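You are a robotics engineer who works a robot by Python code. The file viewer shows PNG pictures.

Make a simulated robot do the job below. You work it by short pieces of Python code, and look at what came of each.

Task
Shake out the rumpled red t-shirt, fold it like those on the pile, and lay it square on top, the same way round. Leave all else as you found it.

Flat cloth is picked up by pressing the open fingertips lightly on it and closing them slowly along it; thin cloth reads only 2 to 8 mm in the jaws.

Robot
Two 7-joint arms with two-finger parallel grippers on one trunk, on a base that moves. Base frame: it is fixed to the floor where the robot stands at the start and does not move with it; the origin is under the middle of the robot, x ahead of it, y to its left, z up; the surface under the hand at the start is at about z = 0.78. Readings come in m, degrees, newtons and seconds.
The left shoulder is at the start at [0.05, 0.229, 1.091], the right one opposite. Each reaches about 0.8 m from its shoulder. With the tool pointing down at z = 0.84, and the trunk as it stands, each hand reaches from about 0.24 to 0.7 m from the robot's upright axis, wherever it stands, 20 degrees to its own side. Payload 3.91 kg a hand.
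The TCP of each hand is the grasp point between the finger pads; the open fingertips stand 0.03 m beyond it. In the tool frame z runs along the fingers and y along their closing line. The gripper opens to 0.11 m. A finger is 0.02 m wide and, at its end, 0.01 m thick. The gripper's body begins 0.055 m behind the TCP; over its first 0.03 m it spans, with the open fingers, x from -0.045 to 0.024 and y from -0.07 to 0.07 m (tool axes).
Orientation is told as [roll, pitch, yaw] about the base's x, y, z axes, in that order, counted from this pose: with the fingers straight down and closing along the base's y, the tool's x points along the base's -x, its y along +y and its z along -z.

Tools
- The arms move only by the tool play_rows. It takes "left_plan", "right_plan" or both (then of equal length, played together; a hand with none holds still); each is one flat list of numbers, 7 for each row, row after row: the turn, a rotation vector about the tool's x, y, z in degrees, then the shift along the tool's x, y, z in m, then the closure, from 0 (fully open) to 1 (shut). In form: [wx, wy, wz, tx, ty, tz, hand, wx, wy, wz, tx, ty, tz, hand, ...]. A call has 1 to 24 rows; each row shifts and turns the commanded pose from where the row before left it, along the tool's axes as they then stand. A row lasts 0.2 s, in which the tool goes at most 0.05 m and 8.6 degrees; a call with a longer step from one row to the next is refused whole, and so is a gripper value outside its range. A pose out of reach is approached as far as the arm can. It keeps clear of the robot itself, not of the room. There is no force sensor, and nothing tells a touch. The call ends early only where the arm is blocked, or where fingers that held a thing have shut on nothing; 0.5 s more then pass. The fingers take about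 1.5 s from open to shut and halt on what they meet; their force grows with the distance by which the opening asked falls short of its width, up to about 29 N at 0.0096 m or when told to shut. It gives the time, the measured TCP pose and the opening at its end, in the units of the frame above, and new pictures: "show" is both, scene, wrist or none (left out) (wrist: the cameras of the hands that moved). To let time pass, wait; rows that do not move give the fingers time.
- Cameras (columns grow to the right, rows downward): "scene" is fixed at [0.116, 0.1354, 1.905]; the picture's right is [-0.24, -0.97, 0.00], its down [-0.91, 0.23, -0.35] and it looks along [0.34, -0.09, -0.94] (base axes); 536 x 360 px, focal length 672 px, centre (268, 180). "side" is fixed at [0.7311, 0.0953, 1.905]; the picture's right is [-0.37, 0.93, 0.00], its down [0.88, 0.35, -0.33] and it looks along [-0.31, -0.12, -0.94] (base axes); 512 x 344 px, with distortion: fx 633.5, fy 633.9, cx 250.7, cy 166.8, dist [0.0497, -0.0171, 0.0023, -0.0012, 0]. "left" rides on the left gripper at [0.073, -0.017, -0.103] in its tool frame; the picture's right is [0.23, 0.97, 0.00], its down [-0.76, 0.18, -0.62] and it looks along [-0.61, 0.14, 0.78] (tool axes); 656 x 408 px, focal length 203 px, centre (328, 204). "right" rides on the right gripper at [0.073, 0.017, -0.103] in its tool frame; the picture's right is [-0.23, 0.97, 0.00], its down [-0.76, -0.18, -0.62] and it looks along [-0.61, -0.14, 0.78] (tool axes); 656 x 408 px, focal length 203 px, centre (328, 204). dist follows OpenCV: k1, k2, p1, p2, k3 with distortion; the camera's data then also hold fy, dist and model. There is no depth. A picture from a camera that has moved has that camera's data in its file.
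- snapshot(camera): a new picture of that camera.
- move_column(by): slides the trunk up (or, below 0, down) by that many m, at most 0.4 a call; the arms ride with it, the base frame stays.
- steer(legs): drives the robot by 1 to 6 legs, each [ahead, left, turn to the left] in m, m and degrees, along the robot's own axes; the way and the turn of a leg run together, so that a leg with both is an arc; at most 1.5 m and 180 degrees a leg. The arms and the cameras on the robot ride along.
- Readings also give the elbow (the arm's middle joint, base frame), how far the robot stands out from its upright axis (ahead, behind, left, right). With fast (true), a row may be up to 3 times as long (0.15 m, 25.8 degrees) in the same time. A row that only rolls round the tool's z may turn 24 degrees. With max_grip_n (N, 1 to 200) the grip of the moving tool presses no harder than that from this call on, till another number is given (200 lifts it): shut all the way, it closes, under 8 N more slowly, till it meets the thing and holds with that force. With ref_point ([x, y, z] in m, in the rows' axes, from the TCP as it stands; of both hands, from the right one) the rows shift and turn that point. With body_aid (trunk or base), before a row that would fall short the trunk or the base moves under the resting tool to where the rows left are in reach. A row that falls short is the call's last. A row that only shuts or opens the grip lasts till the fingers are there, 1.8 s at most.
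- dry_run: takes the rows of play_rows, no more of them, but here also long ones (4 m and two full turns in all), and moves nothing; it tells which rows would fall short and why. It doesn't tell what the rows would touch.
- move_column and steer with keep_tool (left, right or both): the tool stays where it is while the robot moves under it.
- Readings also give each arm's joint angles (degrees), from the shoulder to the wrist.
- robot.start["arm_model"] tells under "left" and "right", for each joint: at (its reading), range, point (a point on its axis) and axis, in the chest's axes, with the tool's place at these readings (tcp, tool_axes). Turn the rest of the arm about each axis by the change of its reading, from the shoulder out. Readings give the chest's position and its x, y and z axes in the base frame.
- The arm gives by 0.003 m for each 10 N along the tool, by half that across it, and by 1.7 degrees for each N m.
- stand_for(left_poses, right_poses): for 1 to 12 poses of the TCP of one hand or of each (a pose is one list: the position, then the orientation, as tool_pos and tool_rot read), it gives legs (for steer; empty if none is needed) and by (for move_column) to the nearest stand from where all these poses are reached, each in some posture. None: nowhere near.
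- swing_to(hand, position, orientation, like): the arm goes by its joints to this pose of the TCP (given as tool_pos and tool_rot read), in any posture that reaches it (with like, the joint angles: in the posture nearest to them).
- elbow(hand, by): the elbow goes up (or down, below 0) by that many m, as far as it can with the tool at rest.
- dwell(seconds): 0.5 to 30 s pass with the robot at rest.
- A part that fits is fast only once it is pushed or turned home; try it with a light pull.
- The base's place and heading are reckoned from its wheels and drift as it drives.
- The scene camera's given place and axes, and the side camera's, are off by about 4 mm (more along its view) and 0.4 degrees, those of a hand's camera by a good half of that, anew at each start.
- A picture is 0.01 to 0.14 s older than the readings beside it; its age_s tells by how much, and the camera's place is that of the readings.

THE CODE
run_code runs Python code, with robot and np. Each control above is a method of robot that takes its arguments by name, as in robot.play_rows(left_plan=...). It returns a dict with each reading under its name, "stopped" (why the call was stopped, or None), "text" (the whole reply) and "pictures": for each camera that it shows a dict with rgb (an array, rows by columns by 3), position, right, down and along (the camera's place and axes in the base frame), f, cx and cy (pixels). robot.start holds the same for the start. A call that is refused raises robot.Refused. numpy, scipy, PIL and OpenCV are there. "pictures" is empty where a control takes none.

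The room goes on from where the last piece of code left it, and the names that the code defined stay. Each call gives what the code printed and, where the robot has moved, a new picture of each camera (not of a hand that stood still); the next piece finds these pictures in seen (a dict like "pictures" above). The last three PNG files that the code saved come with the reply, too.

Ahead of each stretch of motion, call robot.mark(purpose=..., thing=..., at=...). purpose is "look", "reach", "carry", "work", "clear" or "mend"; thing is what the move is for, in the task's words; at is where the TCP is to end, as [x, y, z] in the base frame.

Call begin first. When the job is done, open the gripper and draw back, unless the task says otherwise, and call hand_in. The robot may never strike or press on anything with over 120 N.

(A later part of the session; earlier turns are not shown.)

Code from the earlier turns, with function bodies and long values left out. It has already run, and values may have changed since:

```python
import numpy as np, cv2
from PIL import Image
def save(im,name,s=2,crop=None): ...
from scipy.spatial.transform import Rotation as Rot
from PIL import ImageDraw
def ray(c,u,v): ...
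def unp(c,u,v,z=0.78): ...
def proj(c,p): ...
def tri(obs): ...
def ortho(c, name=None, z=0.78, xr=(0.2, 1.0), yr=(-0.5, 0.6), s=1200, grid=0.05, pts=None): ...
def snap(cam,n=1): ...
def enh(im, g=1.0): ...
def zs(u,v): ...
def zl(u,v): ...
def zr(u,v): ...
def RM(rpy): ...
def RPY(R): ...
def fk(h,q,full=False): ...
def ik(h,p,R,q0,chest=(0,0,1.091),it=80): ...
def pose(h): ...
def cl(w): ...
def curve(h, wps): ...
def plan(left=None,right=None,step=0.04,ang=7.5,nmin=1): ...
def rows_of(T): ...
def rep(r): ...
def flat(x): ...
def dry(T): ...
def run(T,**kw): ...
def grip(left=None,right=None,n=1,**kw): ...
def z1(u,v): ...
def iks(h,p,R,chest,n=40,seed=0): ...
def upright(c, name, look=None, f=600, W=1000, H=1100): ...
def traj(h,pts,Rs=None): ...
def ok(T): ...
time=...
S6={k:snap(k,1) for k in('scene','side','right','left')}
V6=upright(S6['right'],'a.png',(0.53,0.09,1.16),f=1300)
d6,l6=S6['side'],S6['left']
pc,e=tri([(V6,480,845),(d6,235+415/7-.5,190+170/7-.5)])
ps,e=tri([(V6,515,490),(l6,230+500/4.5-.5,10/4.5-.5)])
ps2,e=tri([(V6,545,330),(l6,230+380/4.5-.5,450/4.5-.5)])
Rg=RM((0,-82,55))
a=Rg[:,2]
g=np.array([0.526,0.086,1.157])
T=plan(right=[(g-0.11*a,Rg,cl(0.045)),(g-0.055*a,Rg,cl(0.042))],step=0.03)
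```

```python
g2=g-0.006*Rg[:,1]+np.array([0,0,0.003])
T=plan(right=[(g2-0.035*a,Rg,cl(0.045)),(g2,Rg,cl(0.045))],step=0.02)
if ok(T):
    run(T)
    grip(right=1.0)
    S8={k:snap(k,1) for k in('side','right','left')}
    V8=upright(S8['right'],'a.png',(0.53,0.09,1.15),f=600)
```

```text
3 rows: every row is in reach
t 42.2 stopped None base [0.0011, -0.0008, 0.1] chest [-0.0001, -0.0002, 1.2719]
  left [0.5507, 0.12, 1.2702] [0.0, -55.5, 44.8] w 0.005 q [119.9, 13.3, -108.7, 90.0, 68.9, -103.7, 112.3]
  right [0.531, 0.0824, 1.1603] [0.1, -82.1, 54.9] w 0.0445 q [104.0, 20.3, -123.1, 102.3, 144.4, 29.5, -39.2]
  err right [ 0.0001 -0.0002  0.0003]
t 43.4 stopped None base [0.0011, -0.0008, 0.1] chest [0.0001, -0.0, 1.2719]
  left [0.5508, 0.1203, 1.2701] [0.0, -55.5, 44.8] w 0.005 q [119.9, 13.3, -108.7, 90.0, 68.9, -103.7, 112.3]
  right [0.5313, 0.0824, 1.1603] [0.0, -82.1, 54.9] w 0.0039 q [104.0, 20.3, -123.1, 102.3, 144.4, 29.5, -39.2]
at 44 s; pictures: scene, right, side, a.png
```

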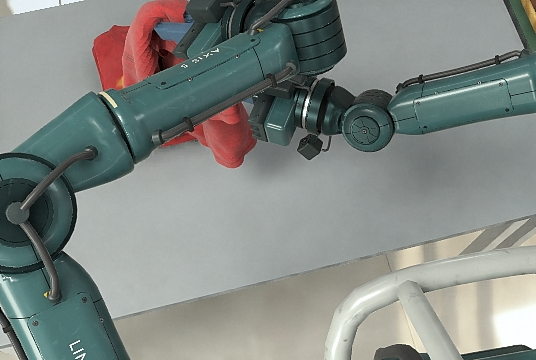

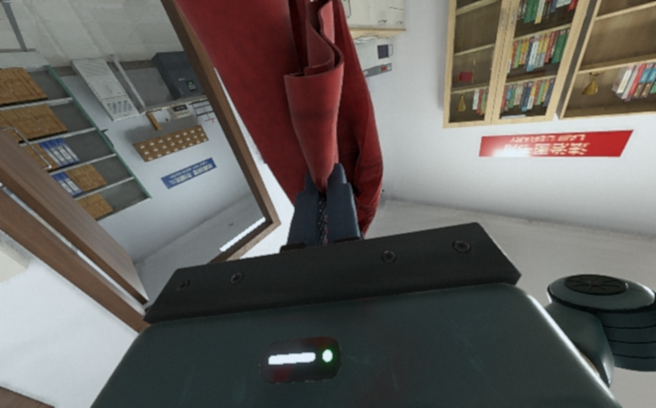

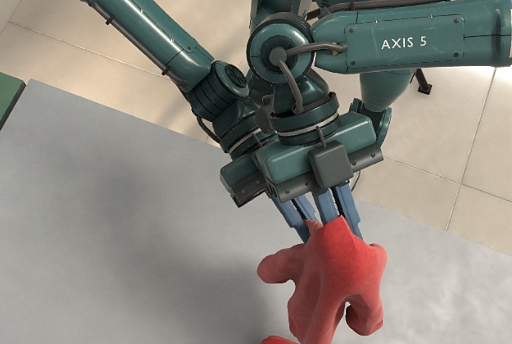

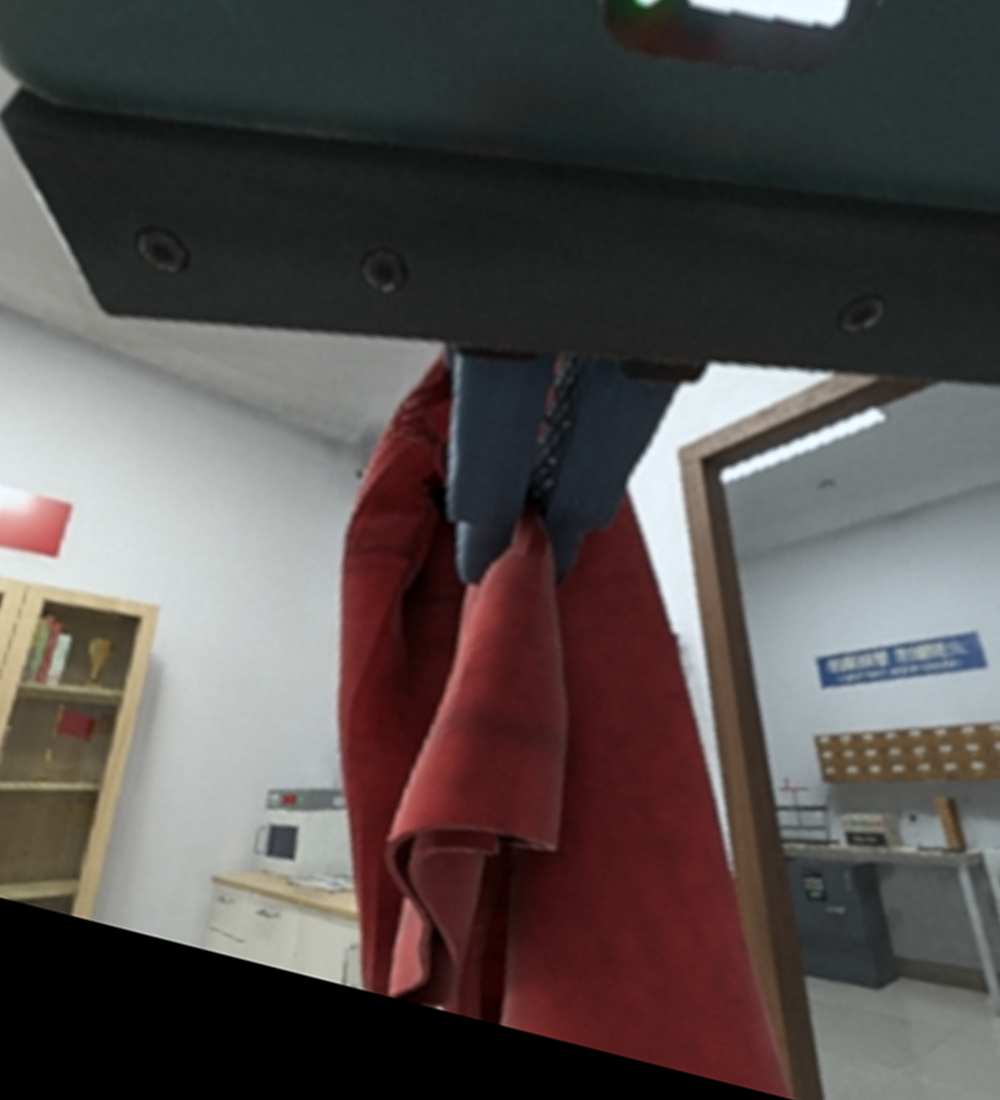

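```python
def Rzx(z,x):
    z=np.array(z,float);z/=np.linalg.norm(z);x=np.array(x,float);x-=z*(x@z);x/=np.linalg.norm(x)
    return np.stack([x,np.cross(z,x),z],1)
Rr1=Rzx((0.6,0.55,-0.5),(0,-0.6,-0.8))
T=plan(left=[((0.545,0.085,1.35),(0,-52,20)),((0.535,0.05,1.42),(0,-48,0))],right=[((0.527,0.02,1.25),(0,-76,52)),((0.52,-0.065,1.365),Rr1)],step=0.035,ang=6)
if ok(T):
    robot.mark(purpose='work',thing='red t-shirt: take it over by the shoulder to shake it out',at=[0.52,-0.065,1.365])
    run(T)
```

```text
10 rows: every row is in reach
t 47.1 stopped None base [0.0011, -0.0008, 0.1] chest [0.0001, -0.0001, 1.2718]
  left [0.5356, 0.0504, 1.421] [-0.1, -47.8, 0.1] w 0.005 q [128.8, 19.7, -90.1, 85.0, 81.8, -86.1, 65.7]
  right [0.52, -0.0652, 1.365] [-35.5, -49.6, 85.5] w 0.0039 q [152.4, 32.3, -134.5, 104.8, 127.1, -21.9, -14.0]
  err left [0.0006 0.0004 0.001 ]
  err right [ 0.     -0.0002 -0.    ]
at 47 s; pictures: scene, right, left, side
```

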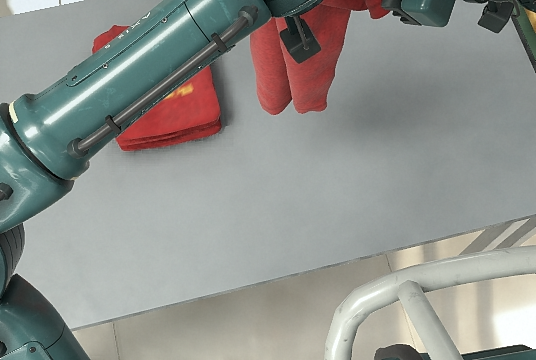

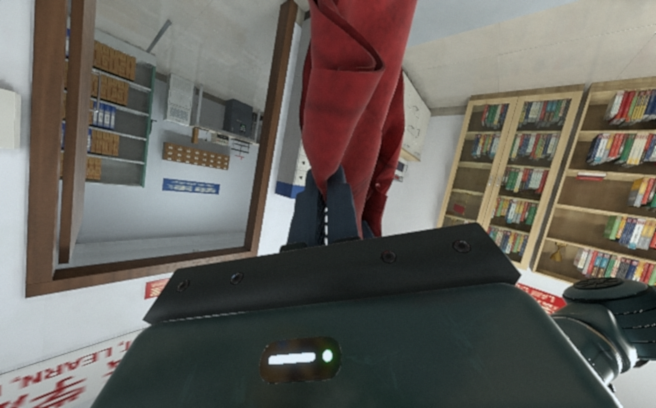

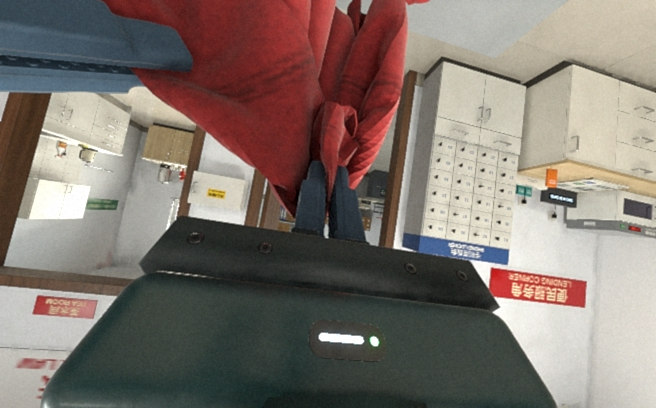

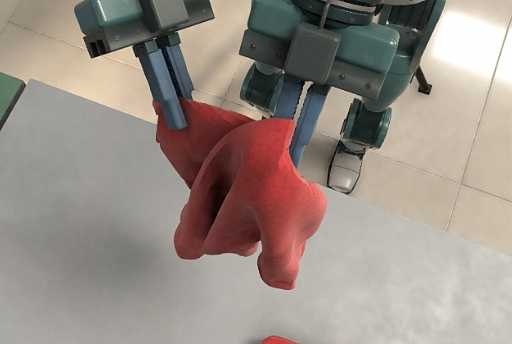

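```python
pl,Rl=pose('left');pr,Rr=pose('right')
Rr2=Rzx((0.62,0.35,-0.70),(0,-1,-0.3))
robot.mark(purpose='clear',thing='neck of the red t-shirt',at=list(pl-0.07*Rl[:,2]))
grip(left=cl(0.03))
T=plan(left=[(pl-0.075*Rl[:,2]+[0,0.01,0],(0,-45,-5),cl(0.035)),((0.44,0.17,1.35),(0,-60,-35),cl(0.045)),((0.45,0.14,1.10),(0,-75,-58),cl(0.05))],
       right=[(pr,Rr),((0.52,-0.07,1.37),Rr2),((0.52,-0.07,1.37),Rr2)],step=0.04,ang=7)
if ok(T):
    robot.mark(purpose='reach',thing='other shoulder of the red t-shirt',at=[0.45,0.14,1.10])
    run(T);time.sleep(2.5)
    S9={k:snap(k,1) for k in('scene','side','right','left')}
    V9=upright(S9['left'],'a.png',(0.54,-0.05,1.1),f=800)
    save(S9['scene']['rgb'],'b.png',2.4);save(S9['side']['rgb'],'c.png',2.4)
```

```text
t 48.1 stopped None base [0.0011, -0.0008, 0.1] chest [0.0001, -0.0, 1.2718]
  left [0.536, 0.0509, 1.4208] [-0.2, -47.9, 0.1] w 0.03 q [128.8, 19.9, -90.1, 85.1, 81.7, -86.0, 65.7]
  right [0.5201, -0.0649, 1.3647] [-35.5, -49.6, 85.5] w 0.0039 q [152.3, 32.2, -134.5, 104.7, 127.2, -21.9, -14.1]
14 rows: every row is in reach
t 51.7 stopped None base [0.0011, -0.0008, 0.1] chest [0.0003, -0.0001, 1.2709]
  left [0.4494, 0.1385, 1.0987] [-1.1, -75.1, -56.7] w 0.0501 q [57.1, 70.2, -77.9, 121.7, 121.4, -7.3, -51.7]
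  right [0.5203, -0.0699, 1.3699] [-40.6, -22.7, 95.4] w 0.0039 q [146.9, 29.8, -121.7, 97.6, 114.3, -47.5, -24.8]
  err left [-0.0006 -0.0015 -0.0013]
  err right [ 0.0003  0.0001 -0.0001]
at 55 s; pictures: scene, right, left, side, a.png, b.png, c.png
```

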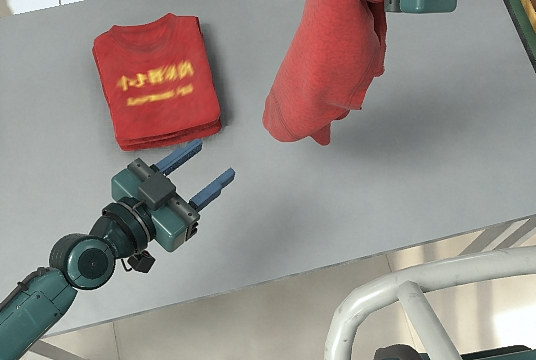

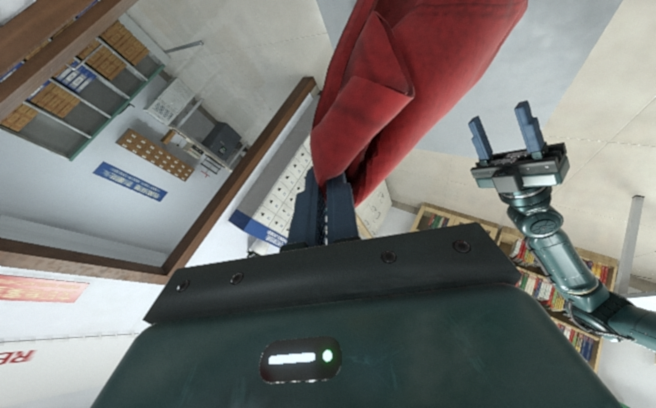

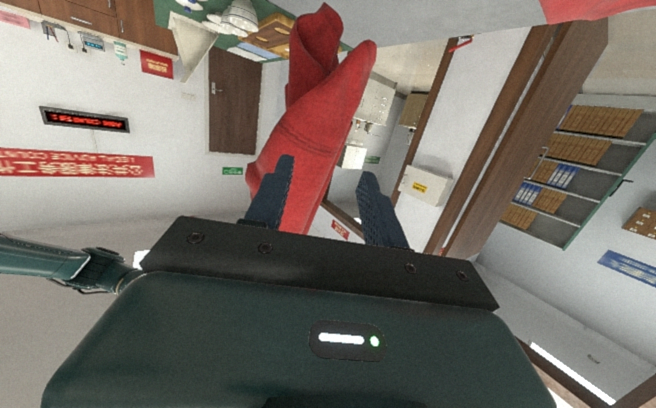

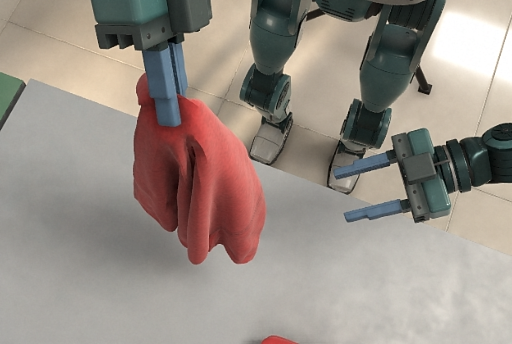

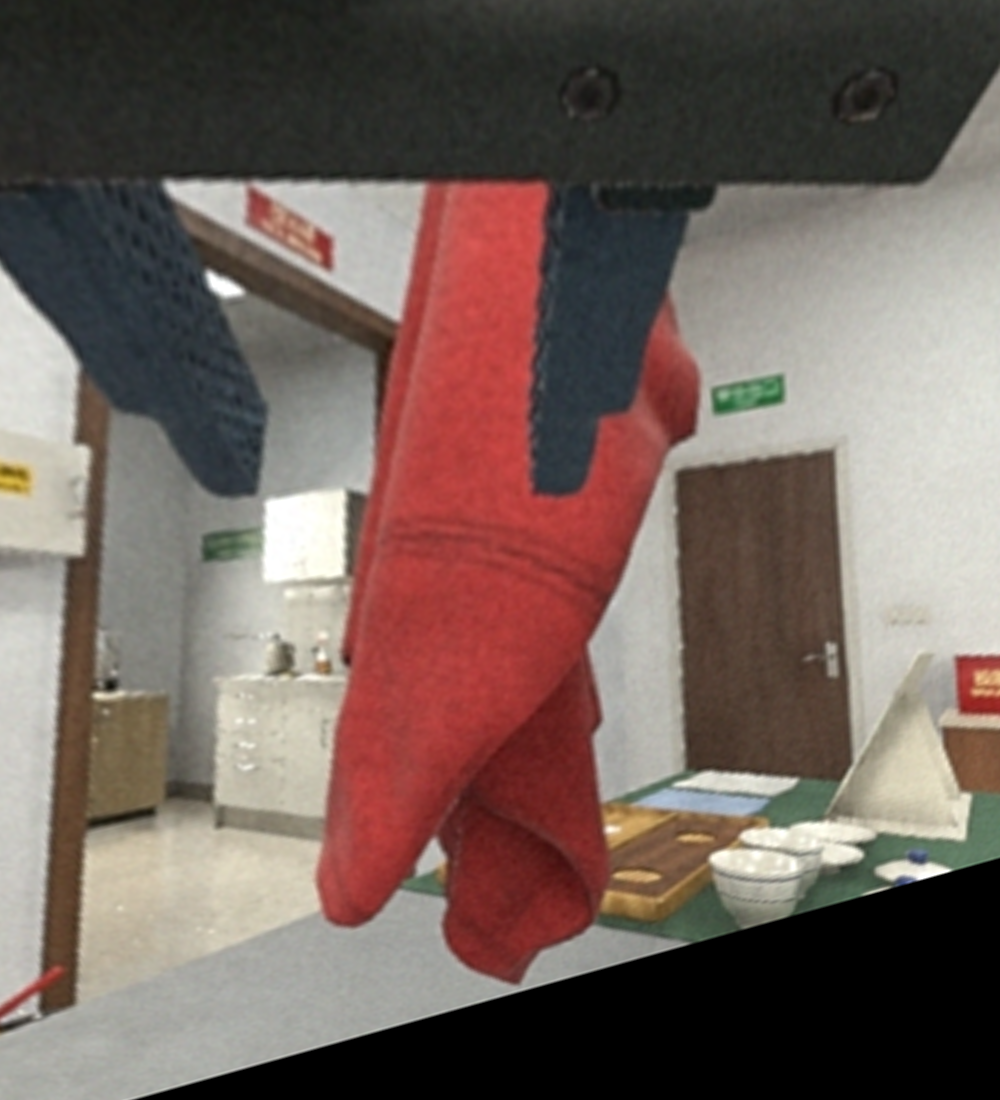

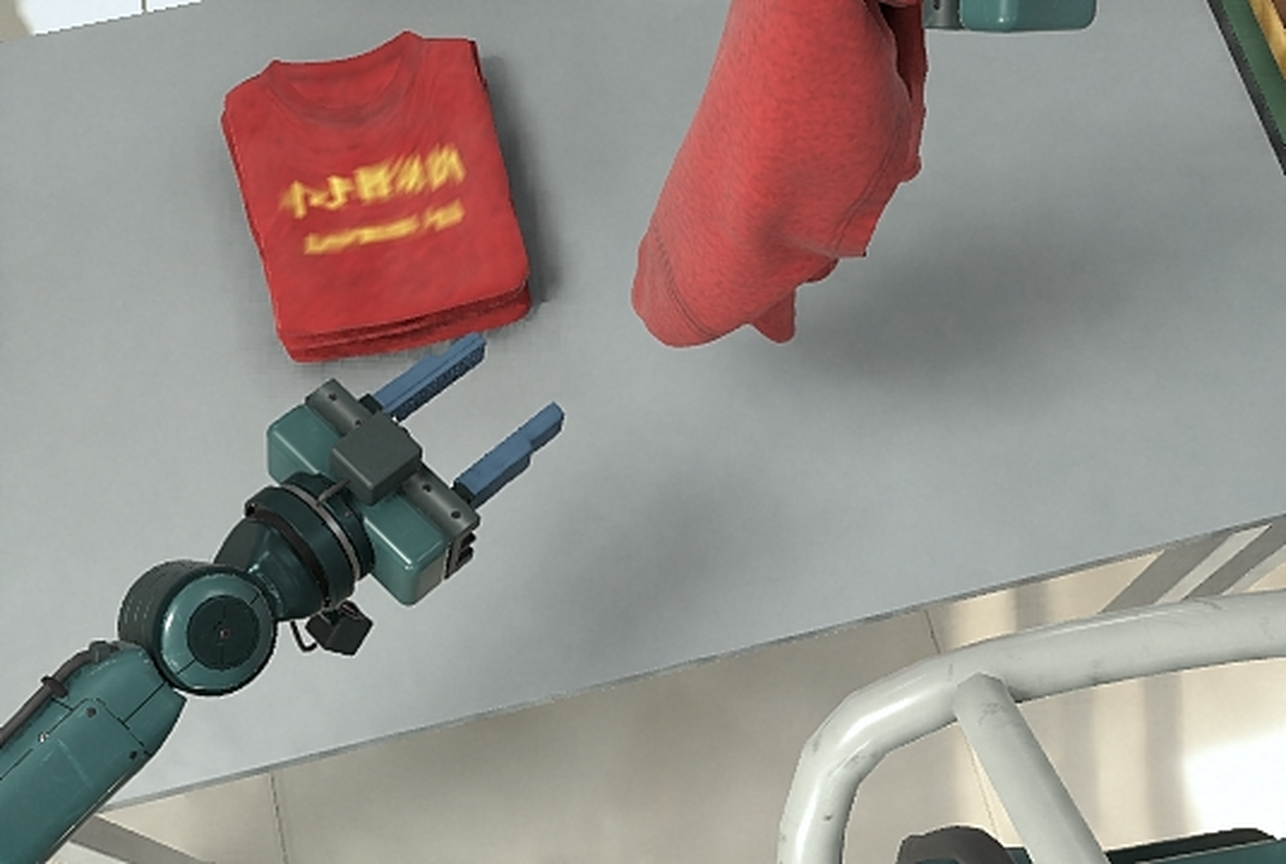

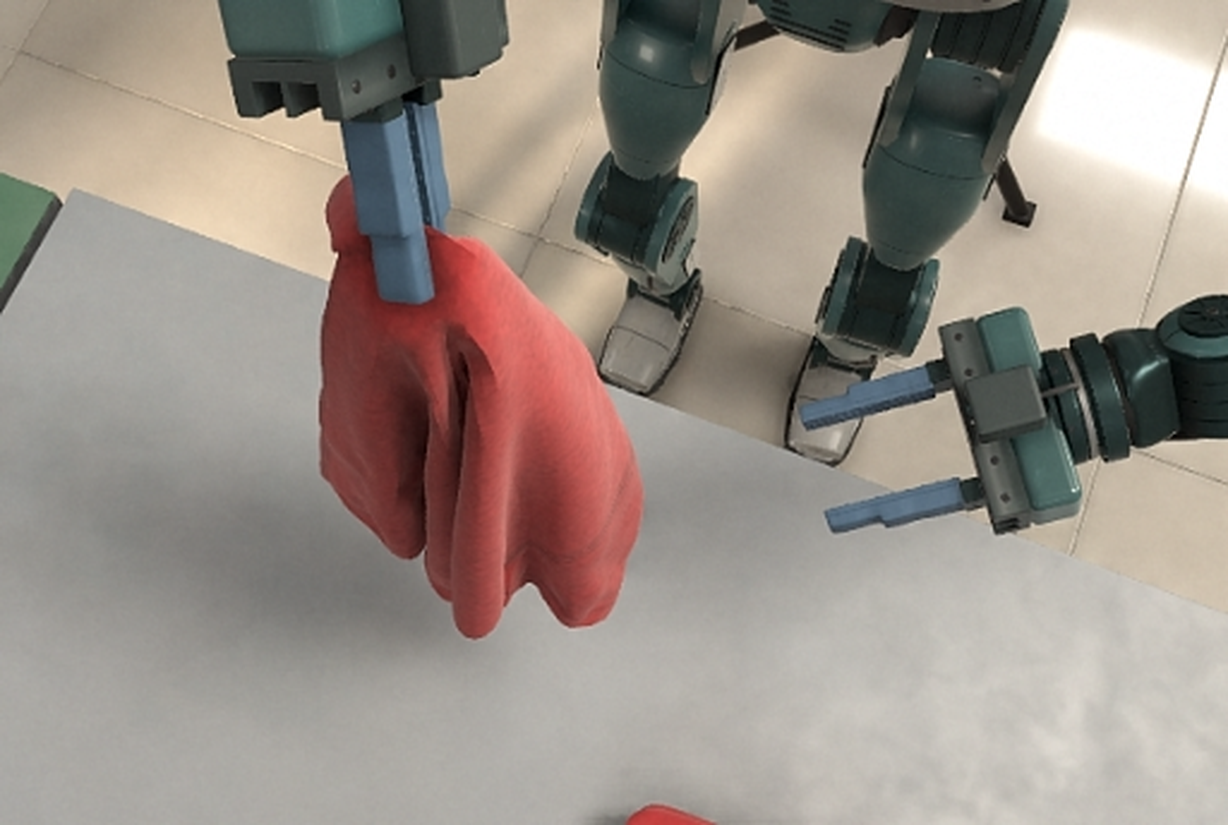

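```python
S9={k:snap(k,2) for k in('scene','side','right','left')}
V9=upright(S9['left'],'a.png',(0.53,-0.05,1.07),f=1300)
save(S9['scene']['rgb'],'b.png',7,(250,0,400,160));save(S9['right']['rgb'],'c.png',5,(300,0,540,215))
```

```text
at 55 s; pictures: a.png, b.png, c.png
```

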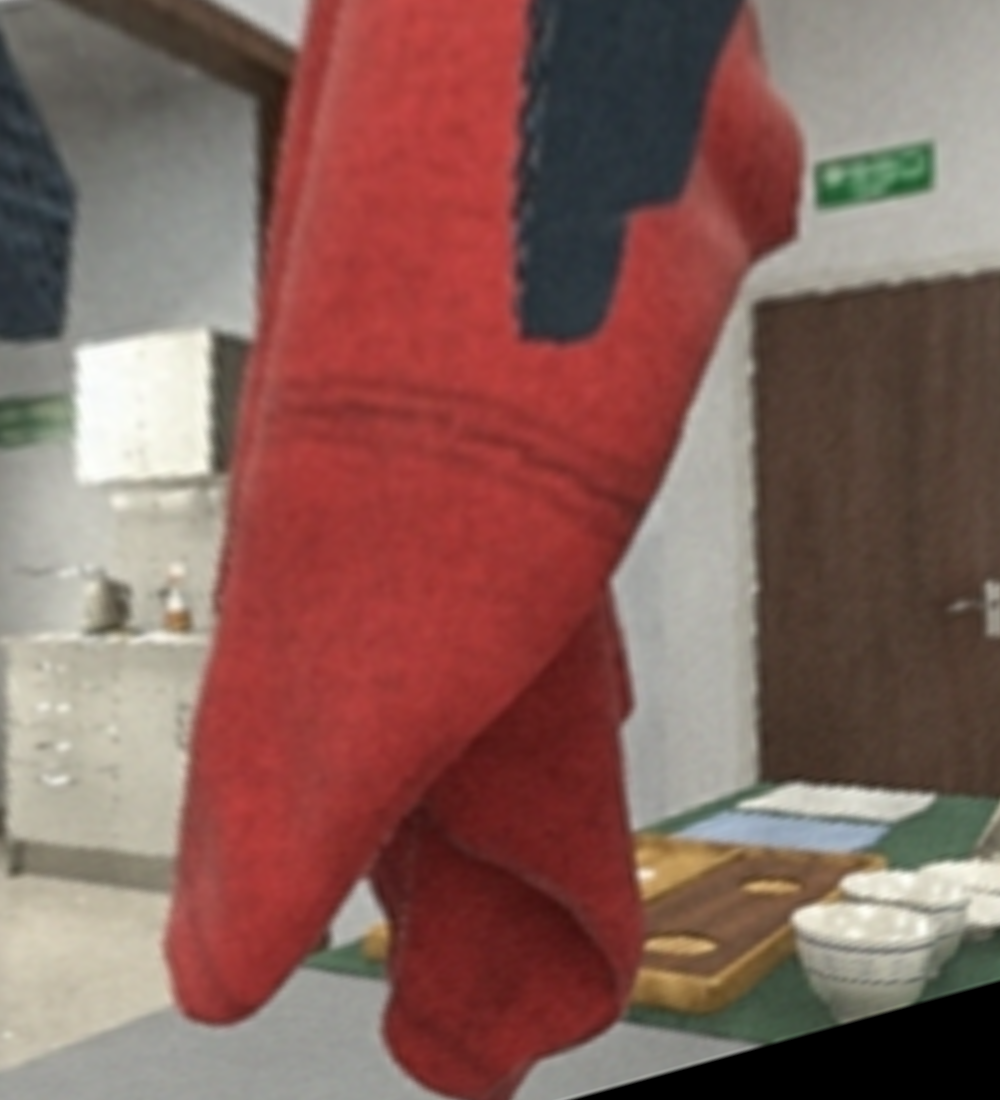

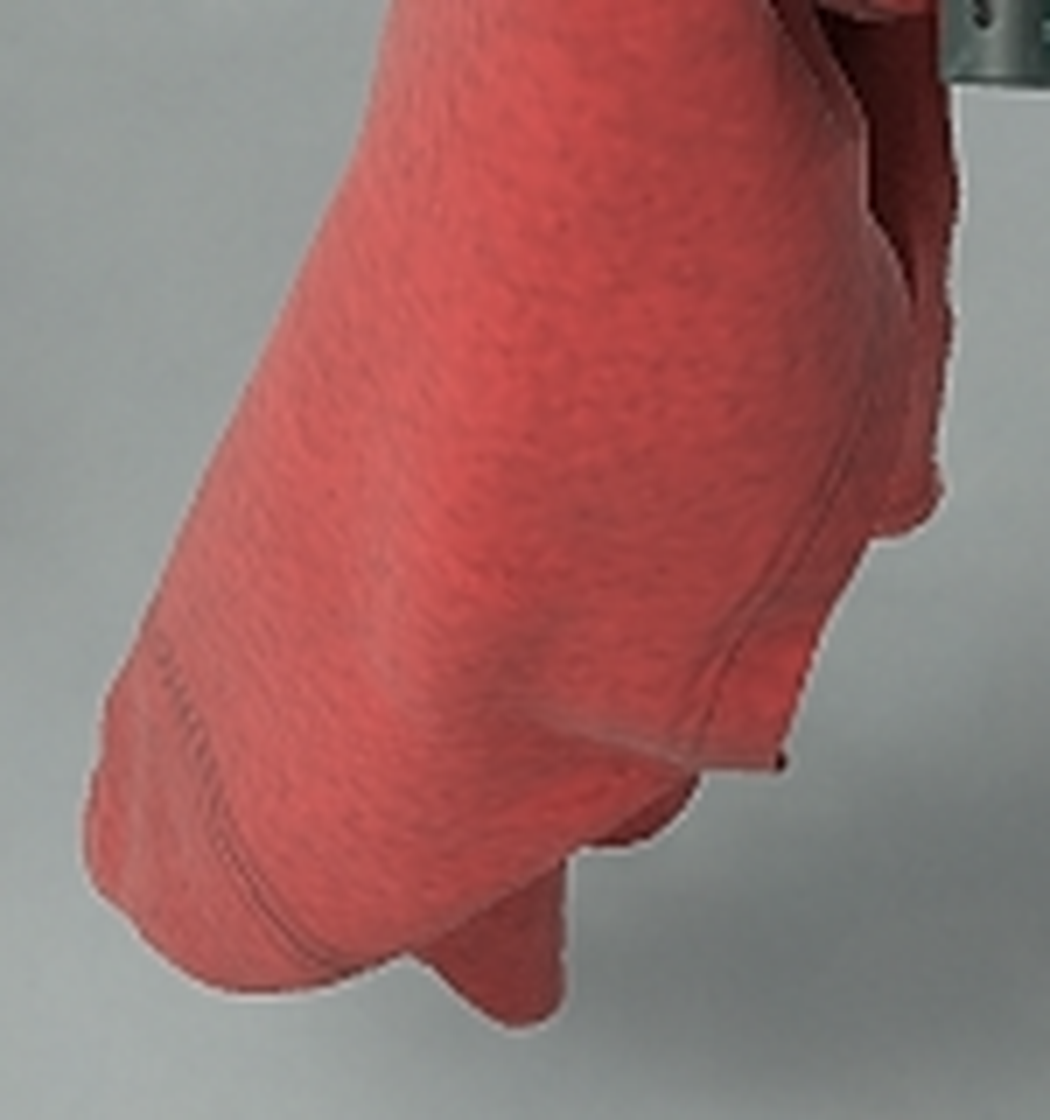

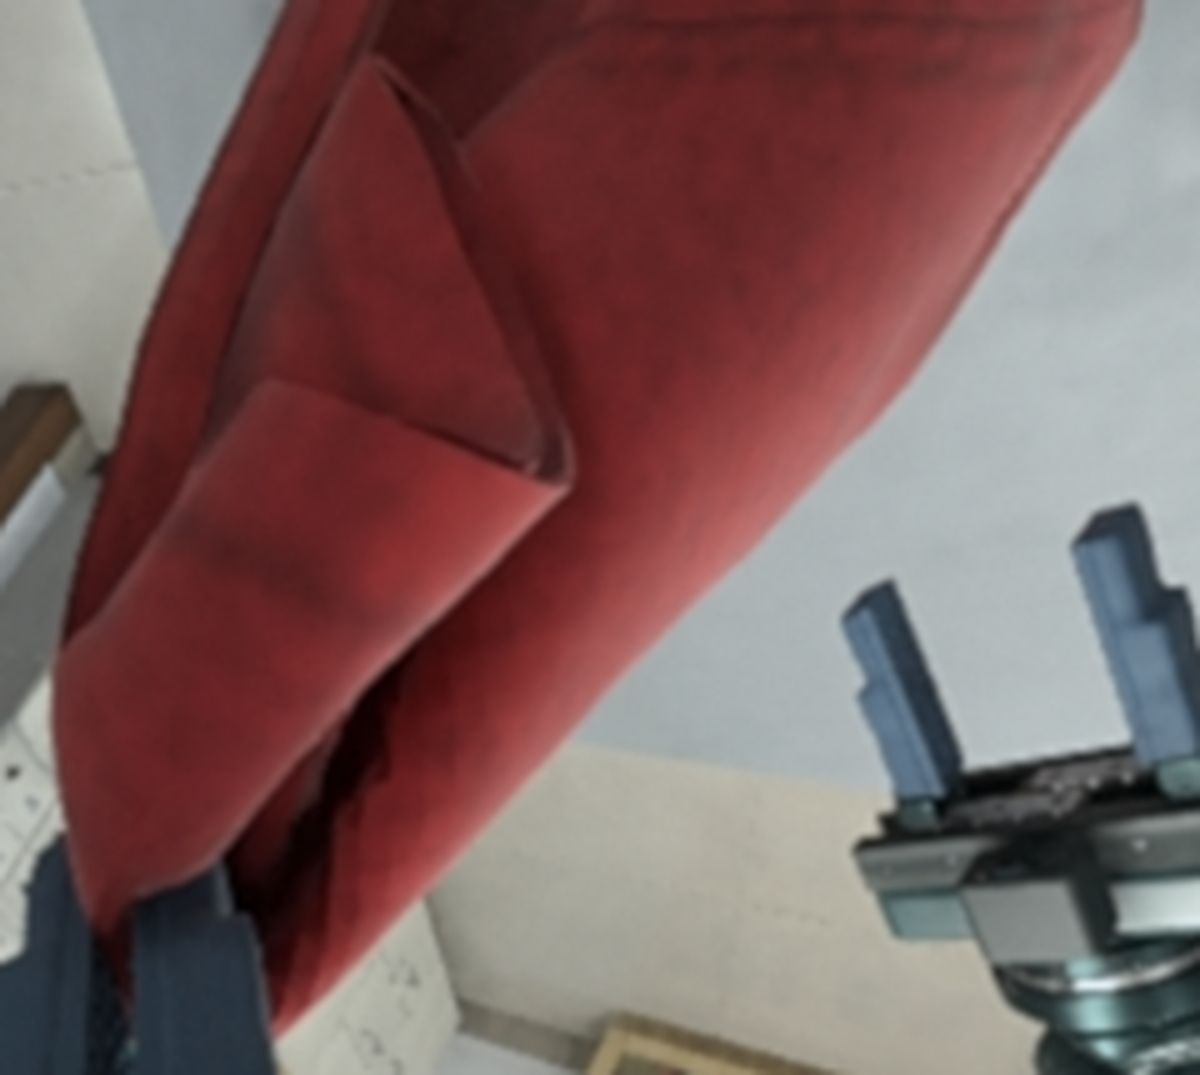

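```python
pl,Rl=pose('left')
tips=[pl+0.03*Rl[:,2]+s*0.03*Rl[:,1] for s in(1,-1)]
def marks(c,name,pts,s=6,crop=None):
    x0,y0,x1,y1=crop
    I=Image.fromarray(c['rgb'][y0:y1,x0:x1]).resize(((x1-x0)*s,(y1-y0)*s),Image.LANCZOS);D=ImageDraw.Draw(I)
    for p in pts:
        u,v=proj(c,p);u=(u+.5-x0)*s;v=(v+.5-y0)*s;D.ellipse([u-3,v-3,u+3,v+3],fill=(0,255,0))
    I.save(name)
cor=[t+a_*0.005*Rl[:,1]+b_*0.01*Rl[:,0] for t in tips for a_ in(1,-1) for b_ in(1,-1)]
marks(S9['scene'],'a.png',cor,10,(160,120,260,210));marks(S9['side'],'b.png',cor,10,(315,145,415,235))
def z9(u,v):return (S9['scene'],250+u/7-.5,v/7-.5)
for n,o in dict(hps=[z9(785,765),(V9,797,238)],tip=[z9(340,975),(V9,640,510)],arm=[z9(155,640),(V9,275,400)],cuff=[z9(90,850),(V9,200,1010)]).items():
    p,e=tri(o);print(n,p.round(3),e)
```

```text
hps [ 0.46  -0.072  1.143] [0.0014, 0.0014]
tip [0.468 0.006 1.074] [0.0007, 0.0007]
arm [0.536 0.026 1.097] [0.0018, 0.0018]
cuff [0.549 0.035 0.978] [0.0005, 0.0005]
at 55 s; pictures: a.png, b.png
```

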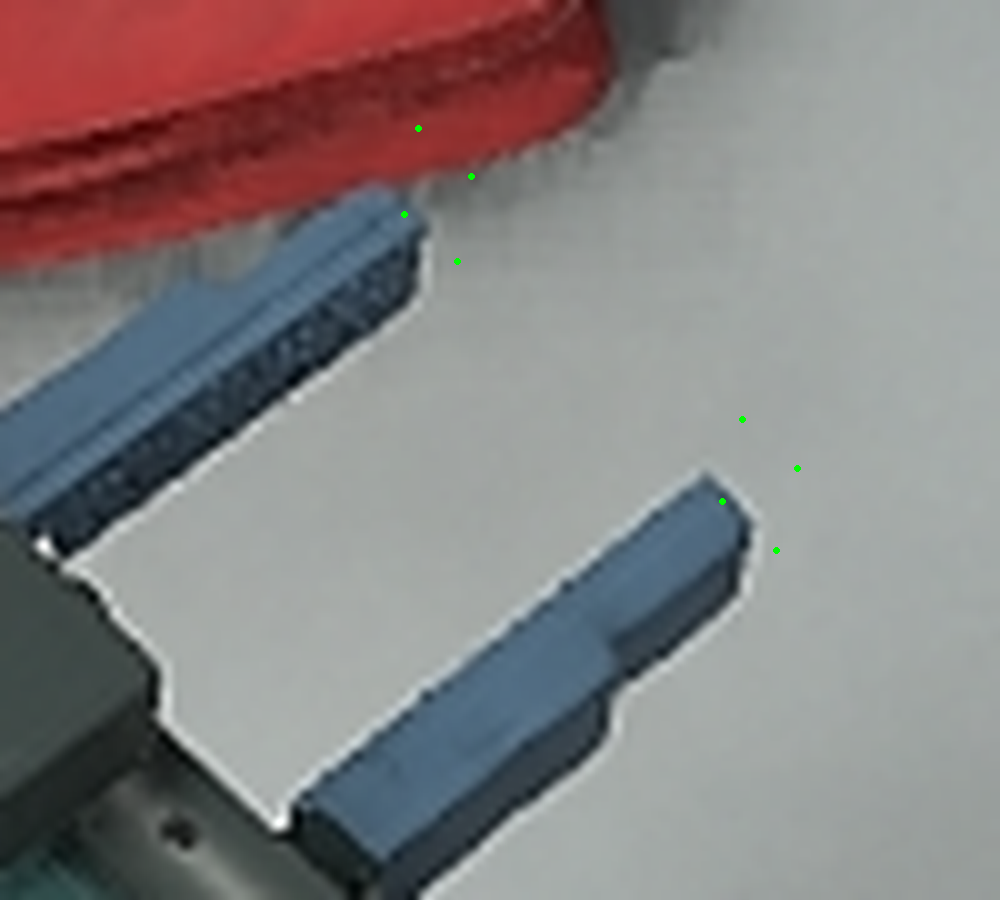

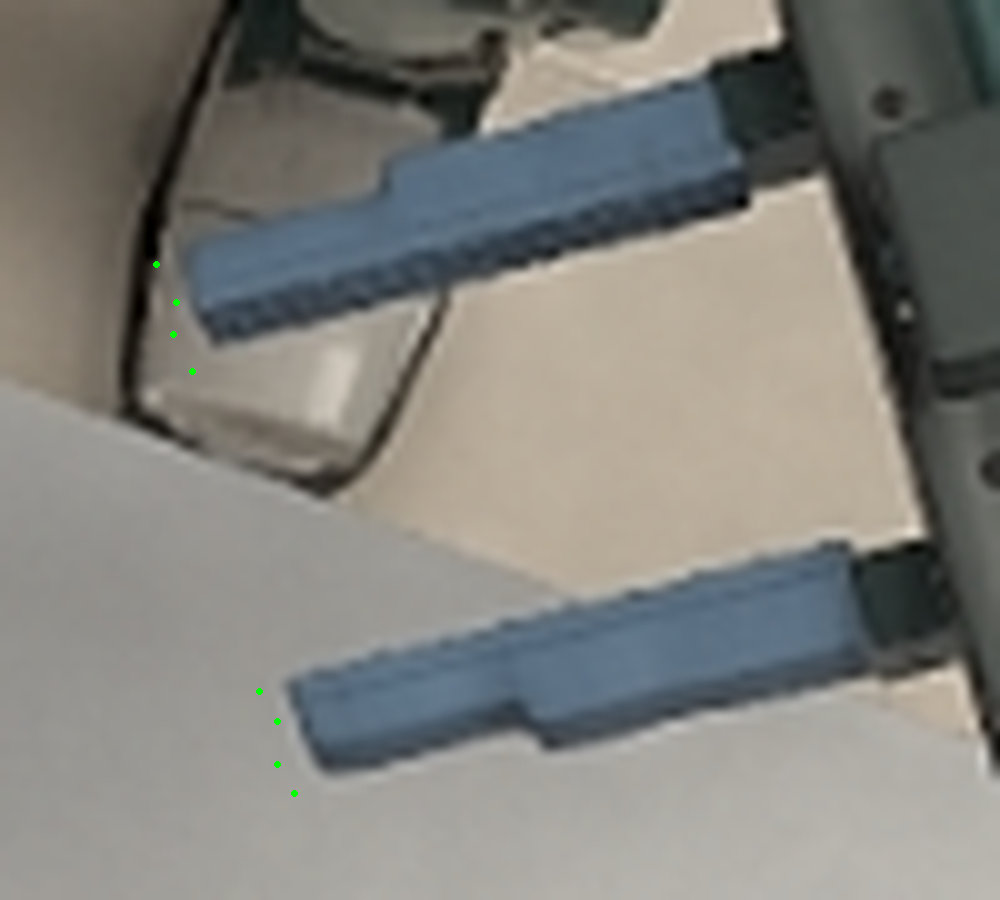

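```python
CAL={'scene':(-3.0,3.5),'side':(1.5,-1.0)}
_snap=snap
def snap(cam,n=1):
    c=_snap(cam,n)
    if cam in CAL:c['cx']+=CAL[cam][0];c['cy']+=CAL[cam][1]
    return c
def Rz(d):return Rot.from_euler('z',d,degrees=True).as_matrix()
pr,Rr=pose('right');tip=pr+0.03*Rr[:,2]
Q=Rz(-50);pr2=tip+Q@(pr-tip)
gl=tip+Q@(np.array([0.472,0.002,1.074])-tip);print(gl)
Rgl=Rzx((0.875,-0.41,0.2),(0.685,0.118,-0.72))
T=plan(left=[(gl-0.12*Rgl[:,2],Rgl,cl(0.05))],right=[(pr2,Q@Rr)],ang=5)
if ok(T):
    robot.mark(purpose='reach',thing='other shoulder of the red t-shirt',at=list(gl))
    run(T);time.sleep(2.5)
    S10={k:snap(k,1) for k in('scene','side','left')}
    V10=upright(S10['left'],'a.png',gl,f=800)
    save(S10['scene']['rgb'],'b.png',6,(190,0,400,190))
```

```text
[0.54286818 0.03135431 1.074     ]
11 rows: every row is in reach
t 57.7 stopped None base [0.0011, -0.0008, 0.1] chest [0.0, -0.0, 1.2718]
  left [0.4363, 0.0814, 1.0507] [115.3, -61.8, -137.6] w 0.0501 q [58.3, 44.0, -111.3, 118.7, 113.8, 71.2, -86.6]
  right [0.5187, -0.0519, 1.3703] [-40.6, -22.8, 45.5] w 0.0039 q [147.1, 8.1, -120.2, 87.2, 101.7, -76.8, 30.5]
  err left [-0.0002  0.0002  0.001 ]
  err right [-0.0001 -0.      0.0004]
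at 59 s; pictures: scene, right, left, side, a.png, b.png
```

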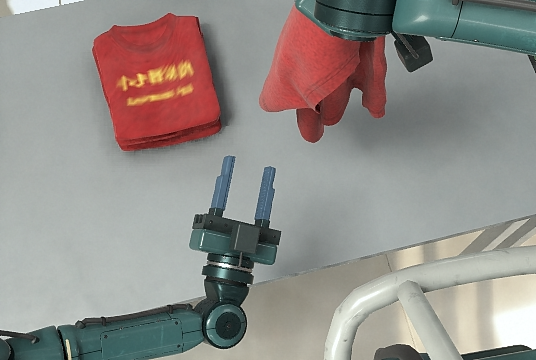

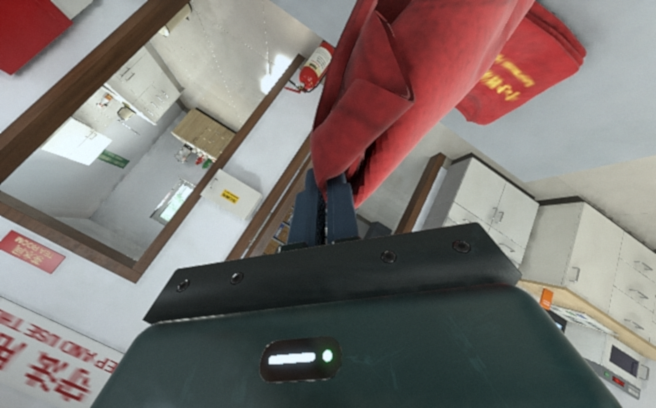

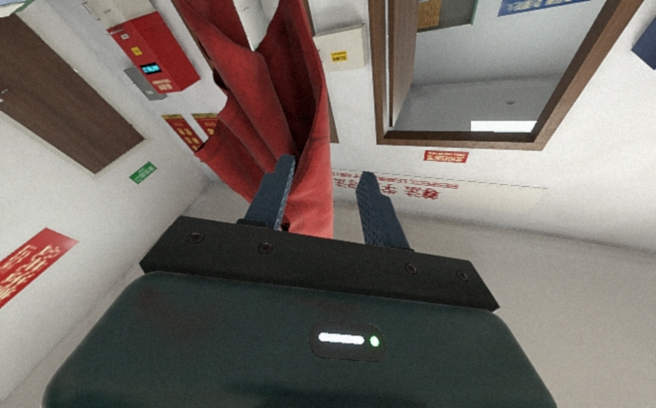

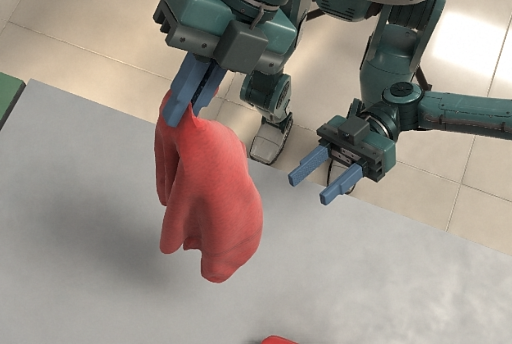

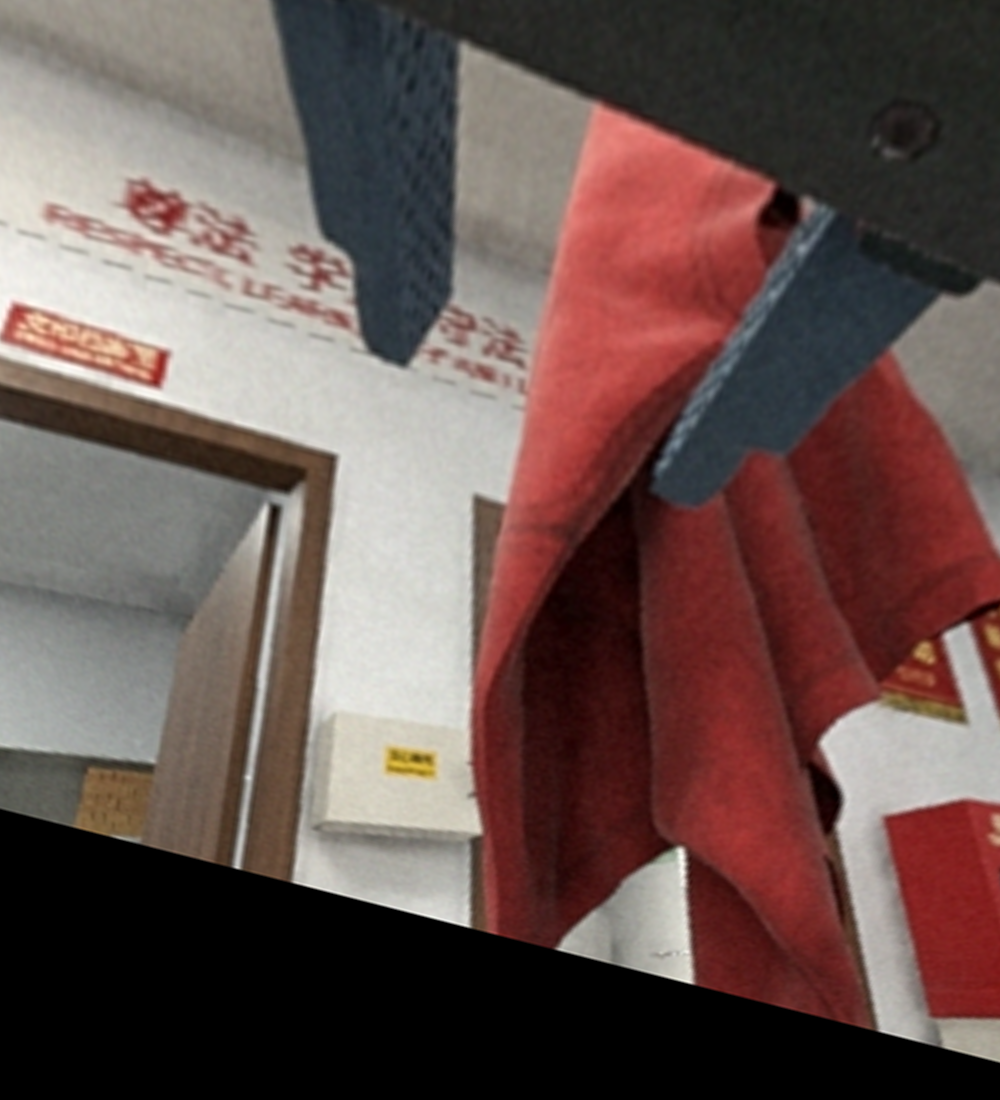

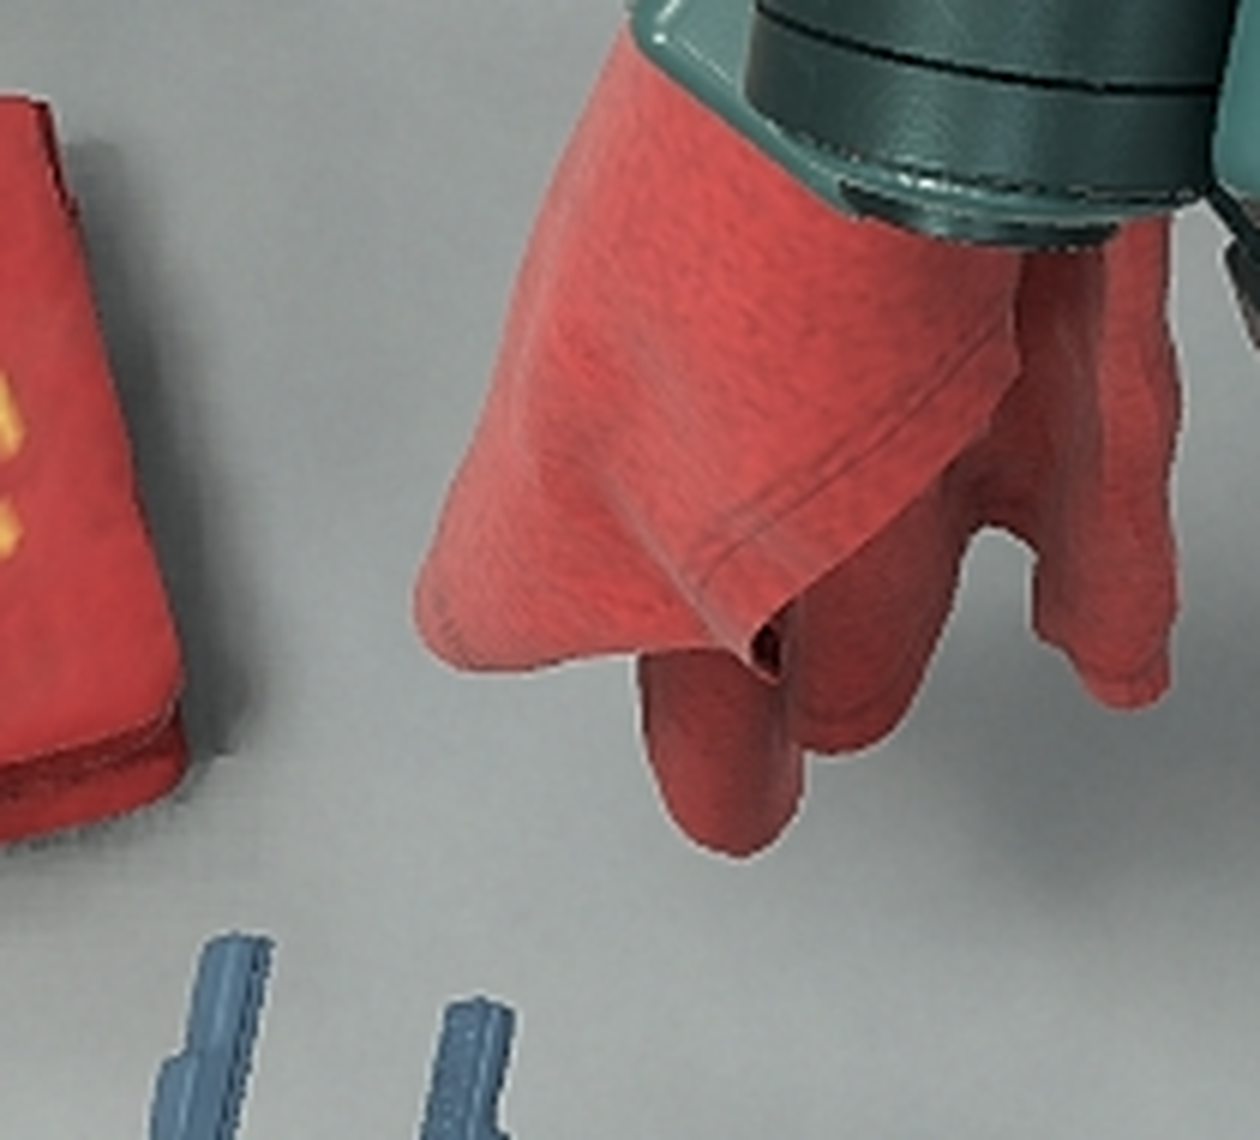

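```python
def z10(u,v):return (S10['scene'],190+u/6-.5,v/6-.5)
for n,o in dict(hps=[z10(770,675),(V10,785,215)],tip=[z10(490,670),(V10,570,540)],arm=[z10(425,600),(V10,505,535)]).items():
    p,e=tri(o);print(n,p.round(3),e)
pt,_=tri([z10(490,670),(V10,570,540)])
def overlay(V,name,g,R,w):
    I=Image.fromarray(V['rgb']);D=ImageDraw.Draw(I)
    for s in(-1,1):
        for d,c in((0.03,(0,255,255)),(0.0,(255,255,0))):
          for t in(-0.01,0.01):
            u,v=proj(V,g+d*R[:,2]+s*w/2*R[:,1]+t*R[:,0]);D.ellipse([u-4,v-4,u+4,v+4],fill=c)
    I.save(name)
gl2=pt+0.017*Rgl[:,0]+0.004*Rgl[:,1]
print(gl2,Rgl.round(2))
overlay(V10,'a.png',gl2,Rgl,0.05)
```

```text
hps [ 0.462 -0.019  1.162] [0.0008, 0.0008]
tip [0.522 0.023 1.069] [0.0017, 0.0017]
arm [0.539 0.034 1.077] [0.0019, 0.0019]
[0.52887862 0.03196633 1.05599146] [[ 0.35  0.3   0.89]
 [ 0.32  0.85 -0.42]
 [-0.88  0.43  0.2 ]]
at 59 s; pictures: a.png
```

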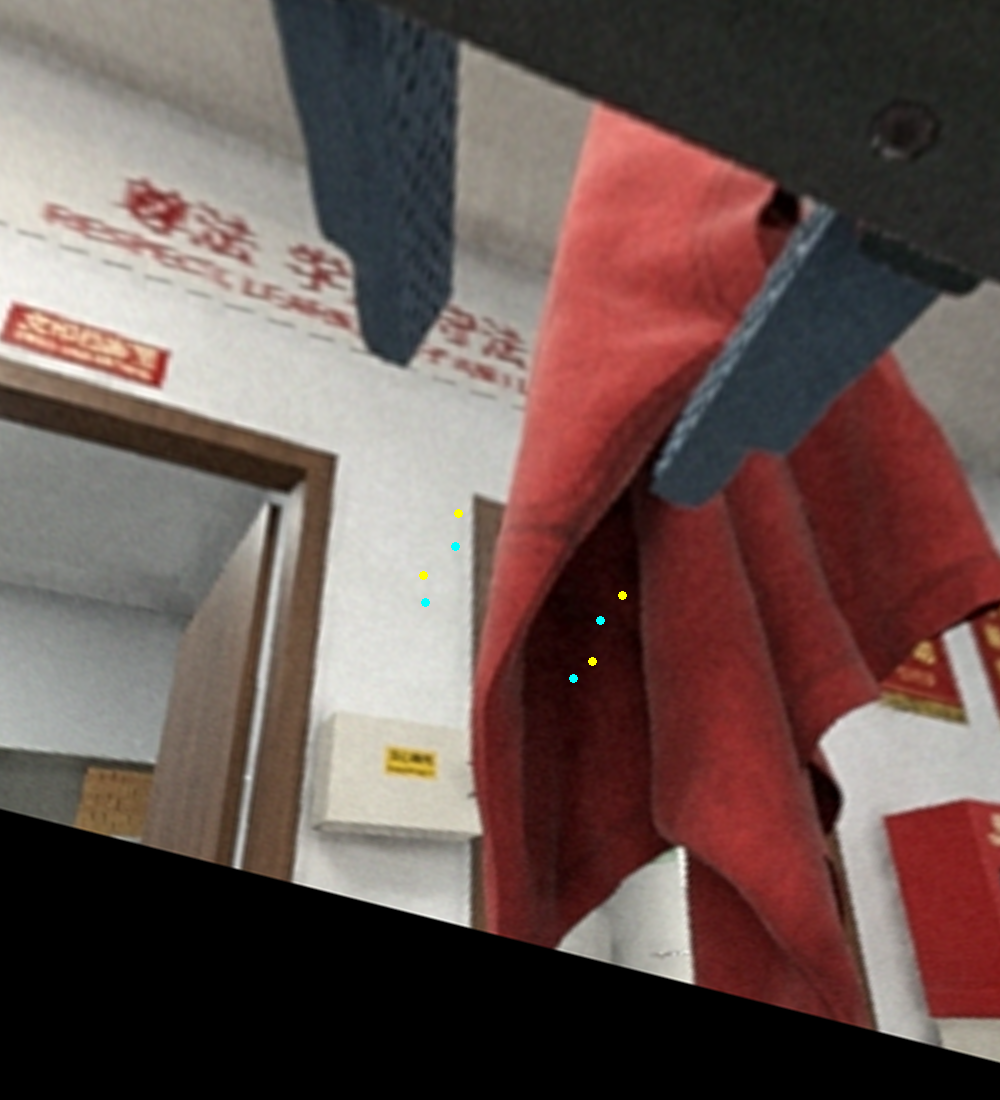

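```python
gl2=pt+0.02*Rgl[:,0]+0.003*Rgl[:,1]+0.002*Rgl[:,2]
T=plan(left=[(gl2-0.06*Rgl[:,2],Rgl),(gl2,Rgl)],step=0.025)
if ok(T):
    robot.mark(purpose='reach',thing='other shoulder of the red t-shirt',at=list(gl2))
    run(T);grip(left=1.0)
    S11={k:snap(k,1) for k in('scene','side','left')}
    V11=upright(S11['left'],'a.png',gl2,f=600)
    save(S11['scene']['rgb'],'b.png',6,(190,0,400,190))
```

```text
5 rows: every row is in reach
t 60.1 stopped None base [0.0011, -0.0008, 0.1] chest [0.0001, -0.0, 1.2722]
  left [0.5309, 0.0307, 1.0534] [115.1, -62.0, -137.6] w 0.0501 q [62.6, 31.3, -105.3, 100.3, 121.9, 62.6, -82.3]
  right [0.5188, -0.052, 1.3703] [-40.6, -22.8, 45.6] w 0.0039 q [147.1, 8.2, -120.2, 87.3, 101.6, -76.7, 30.5]
  err left [-0.0005 -0.0005  0.0001]
t 61.3 stopped None base [0.0011, -0.0008, 0.1] chest [0.0001, 0.0001, 1.2722]
  left [0.5314, 0.0312, 1.0532] [115.9, -61.7, -138.3] w 0.0025 q [62.5, 31.2, -105.3, 99.9, 121.2, 62.7, -81.9]
  right [0.5188, -0.052, 1.3704] [-40.6, -22.8, 45.6] w 0.0039 q [147.1, 8.2, -120.2, 87.3, 101.6, -76.8, 30.5]
at 62 s; pictures: scene, left, side, a.png, b.png
```

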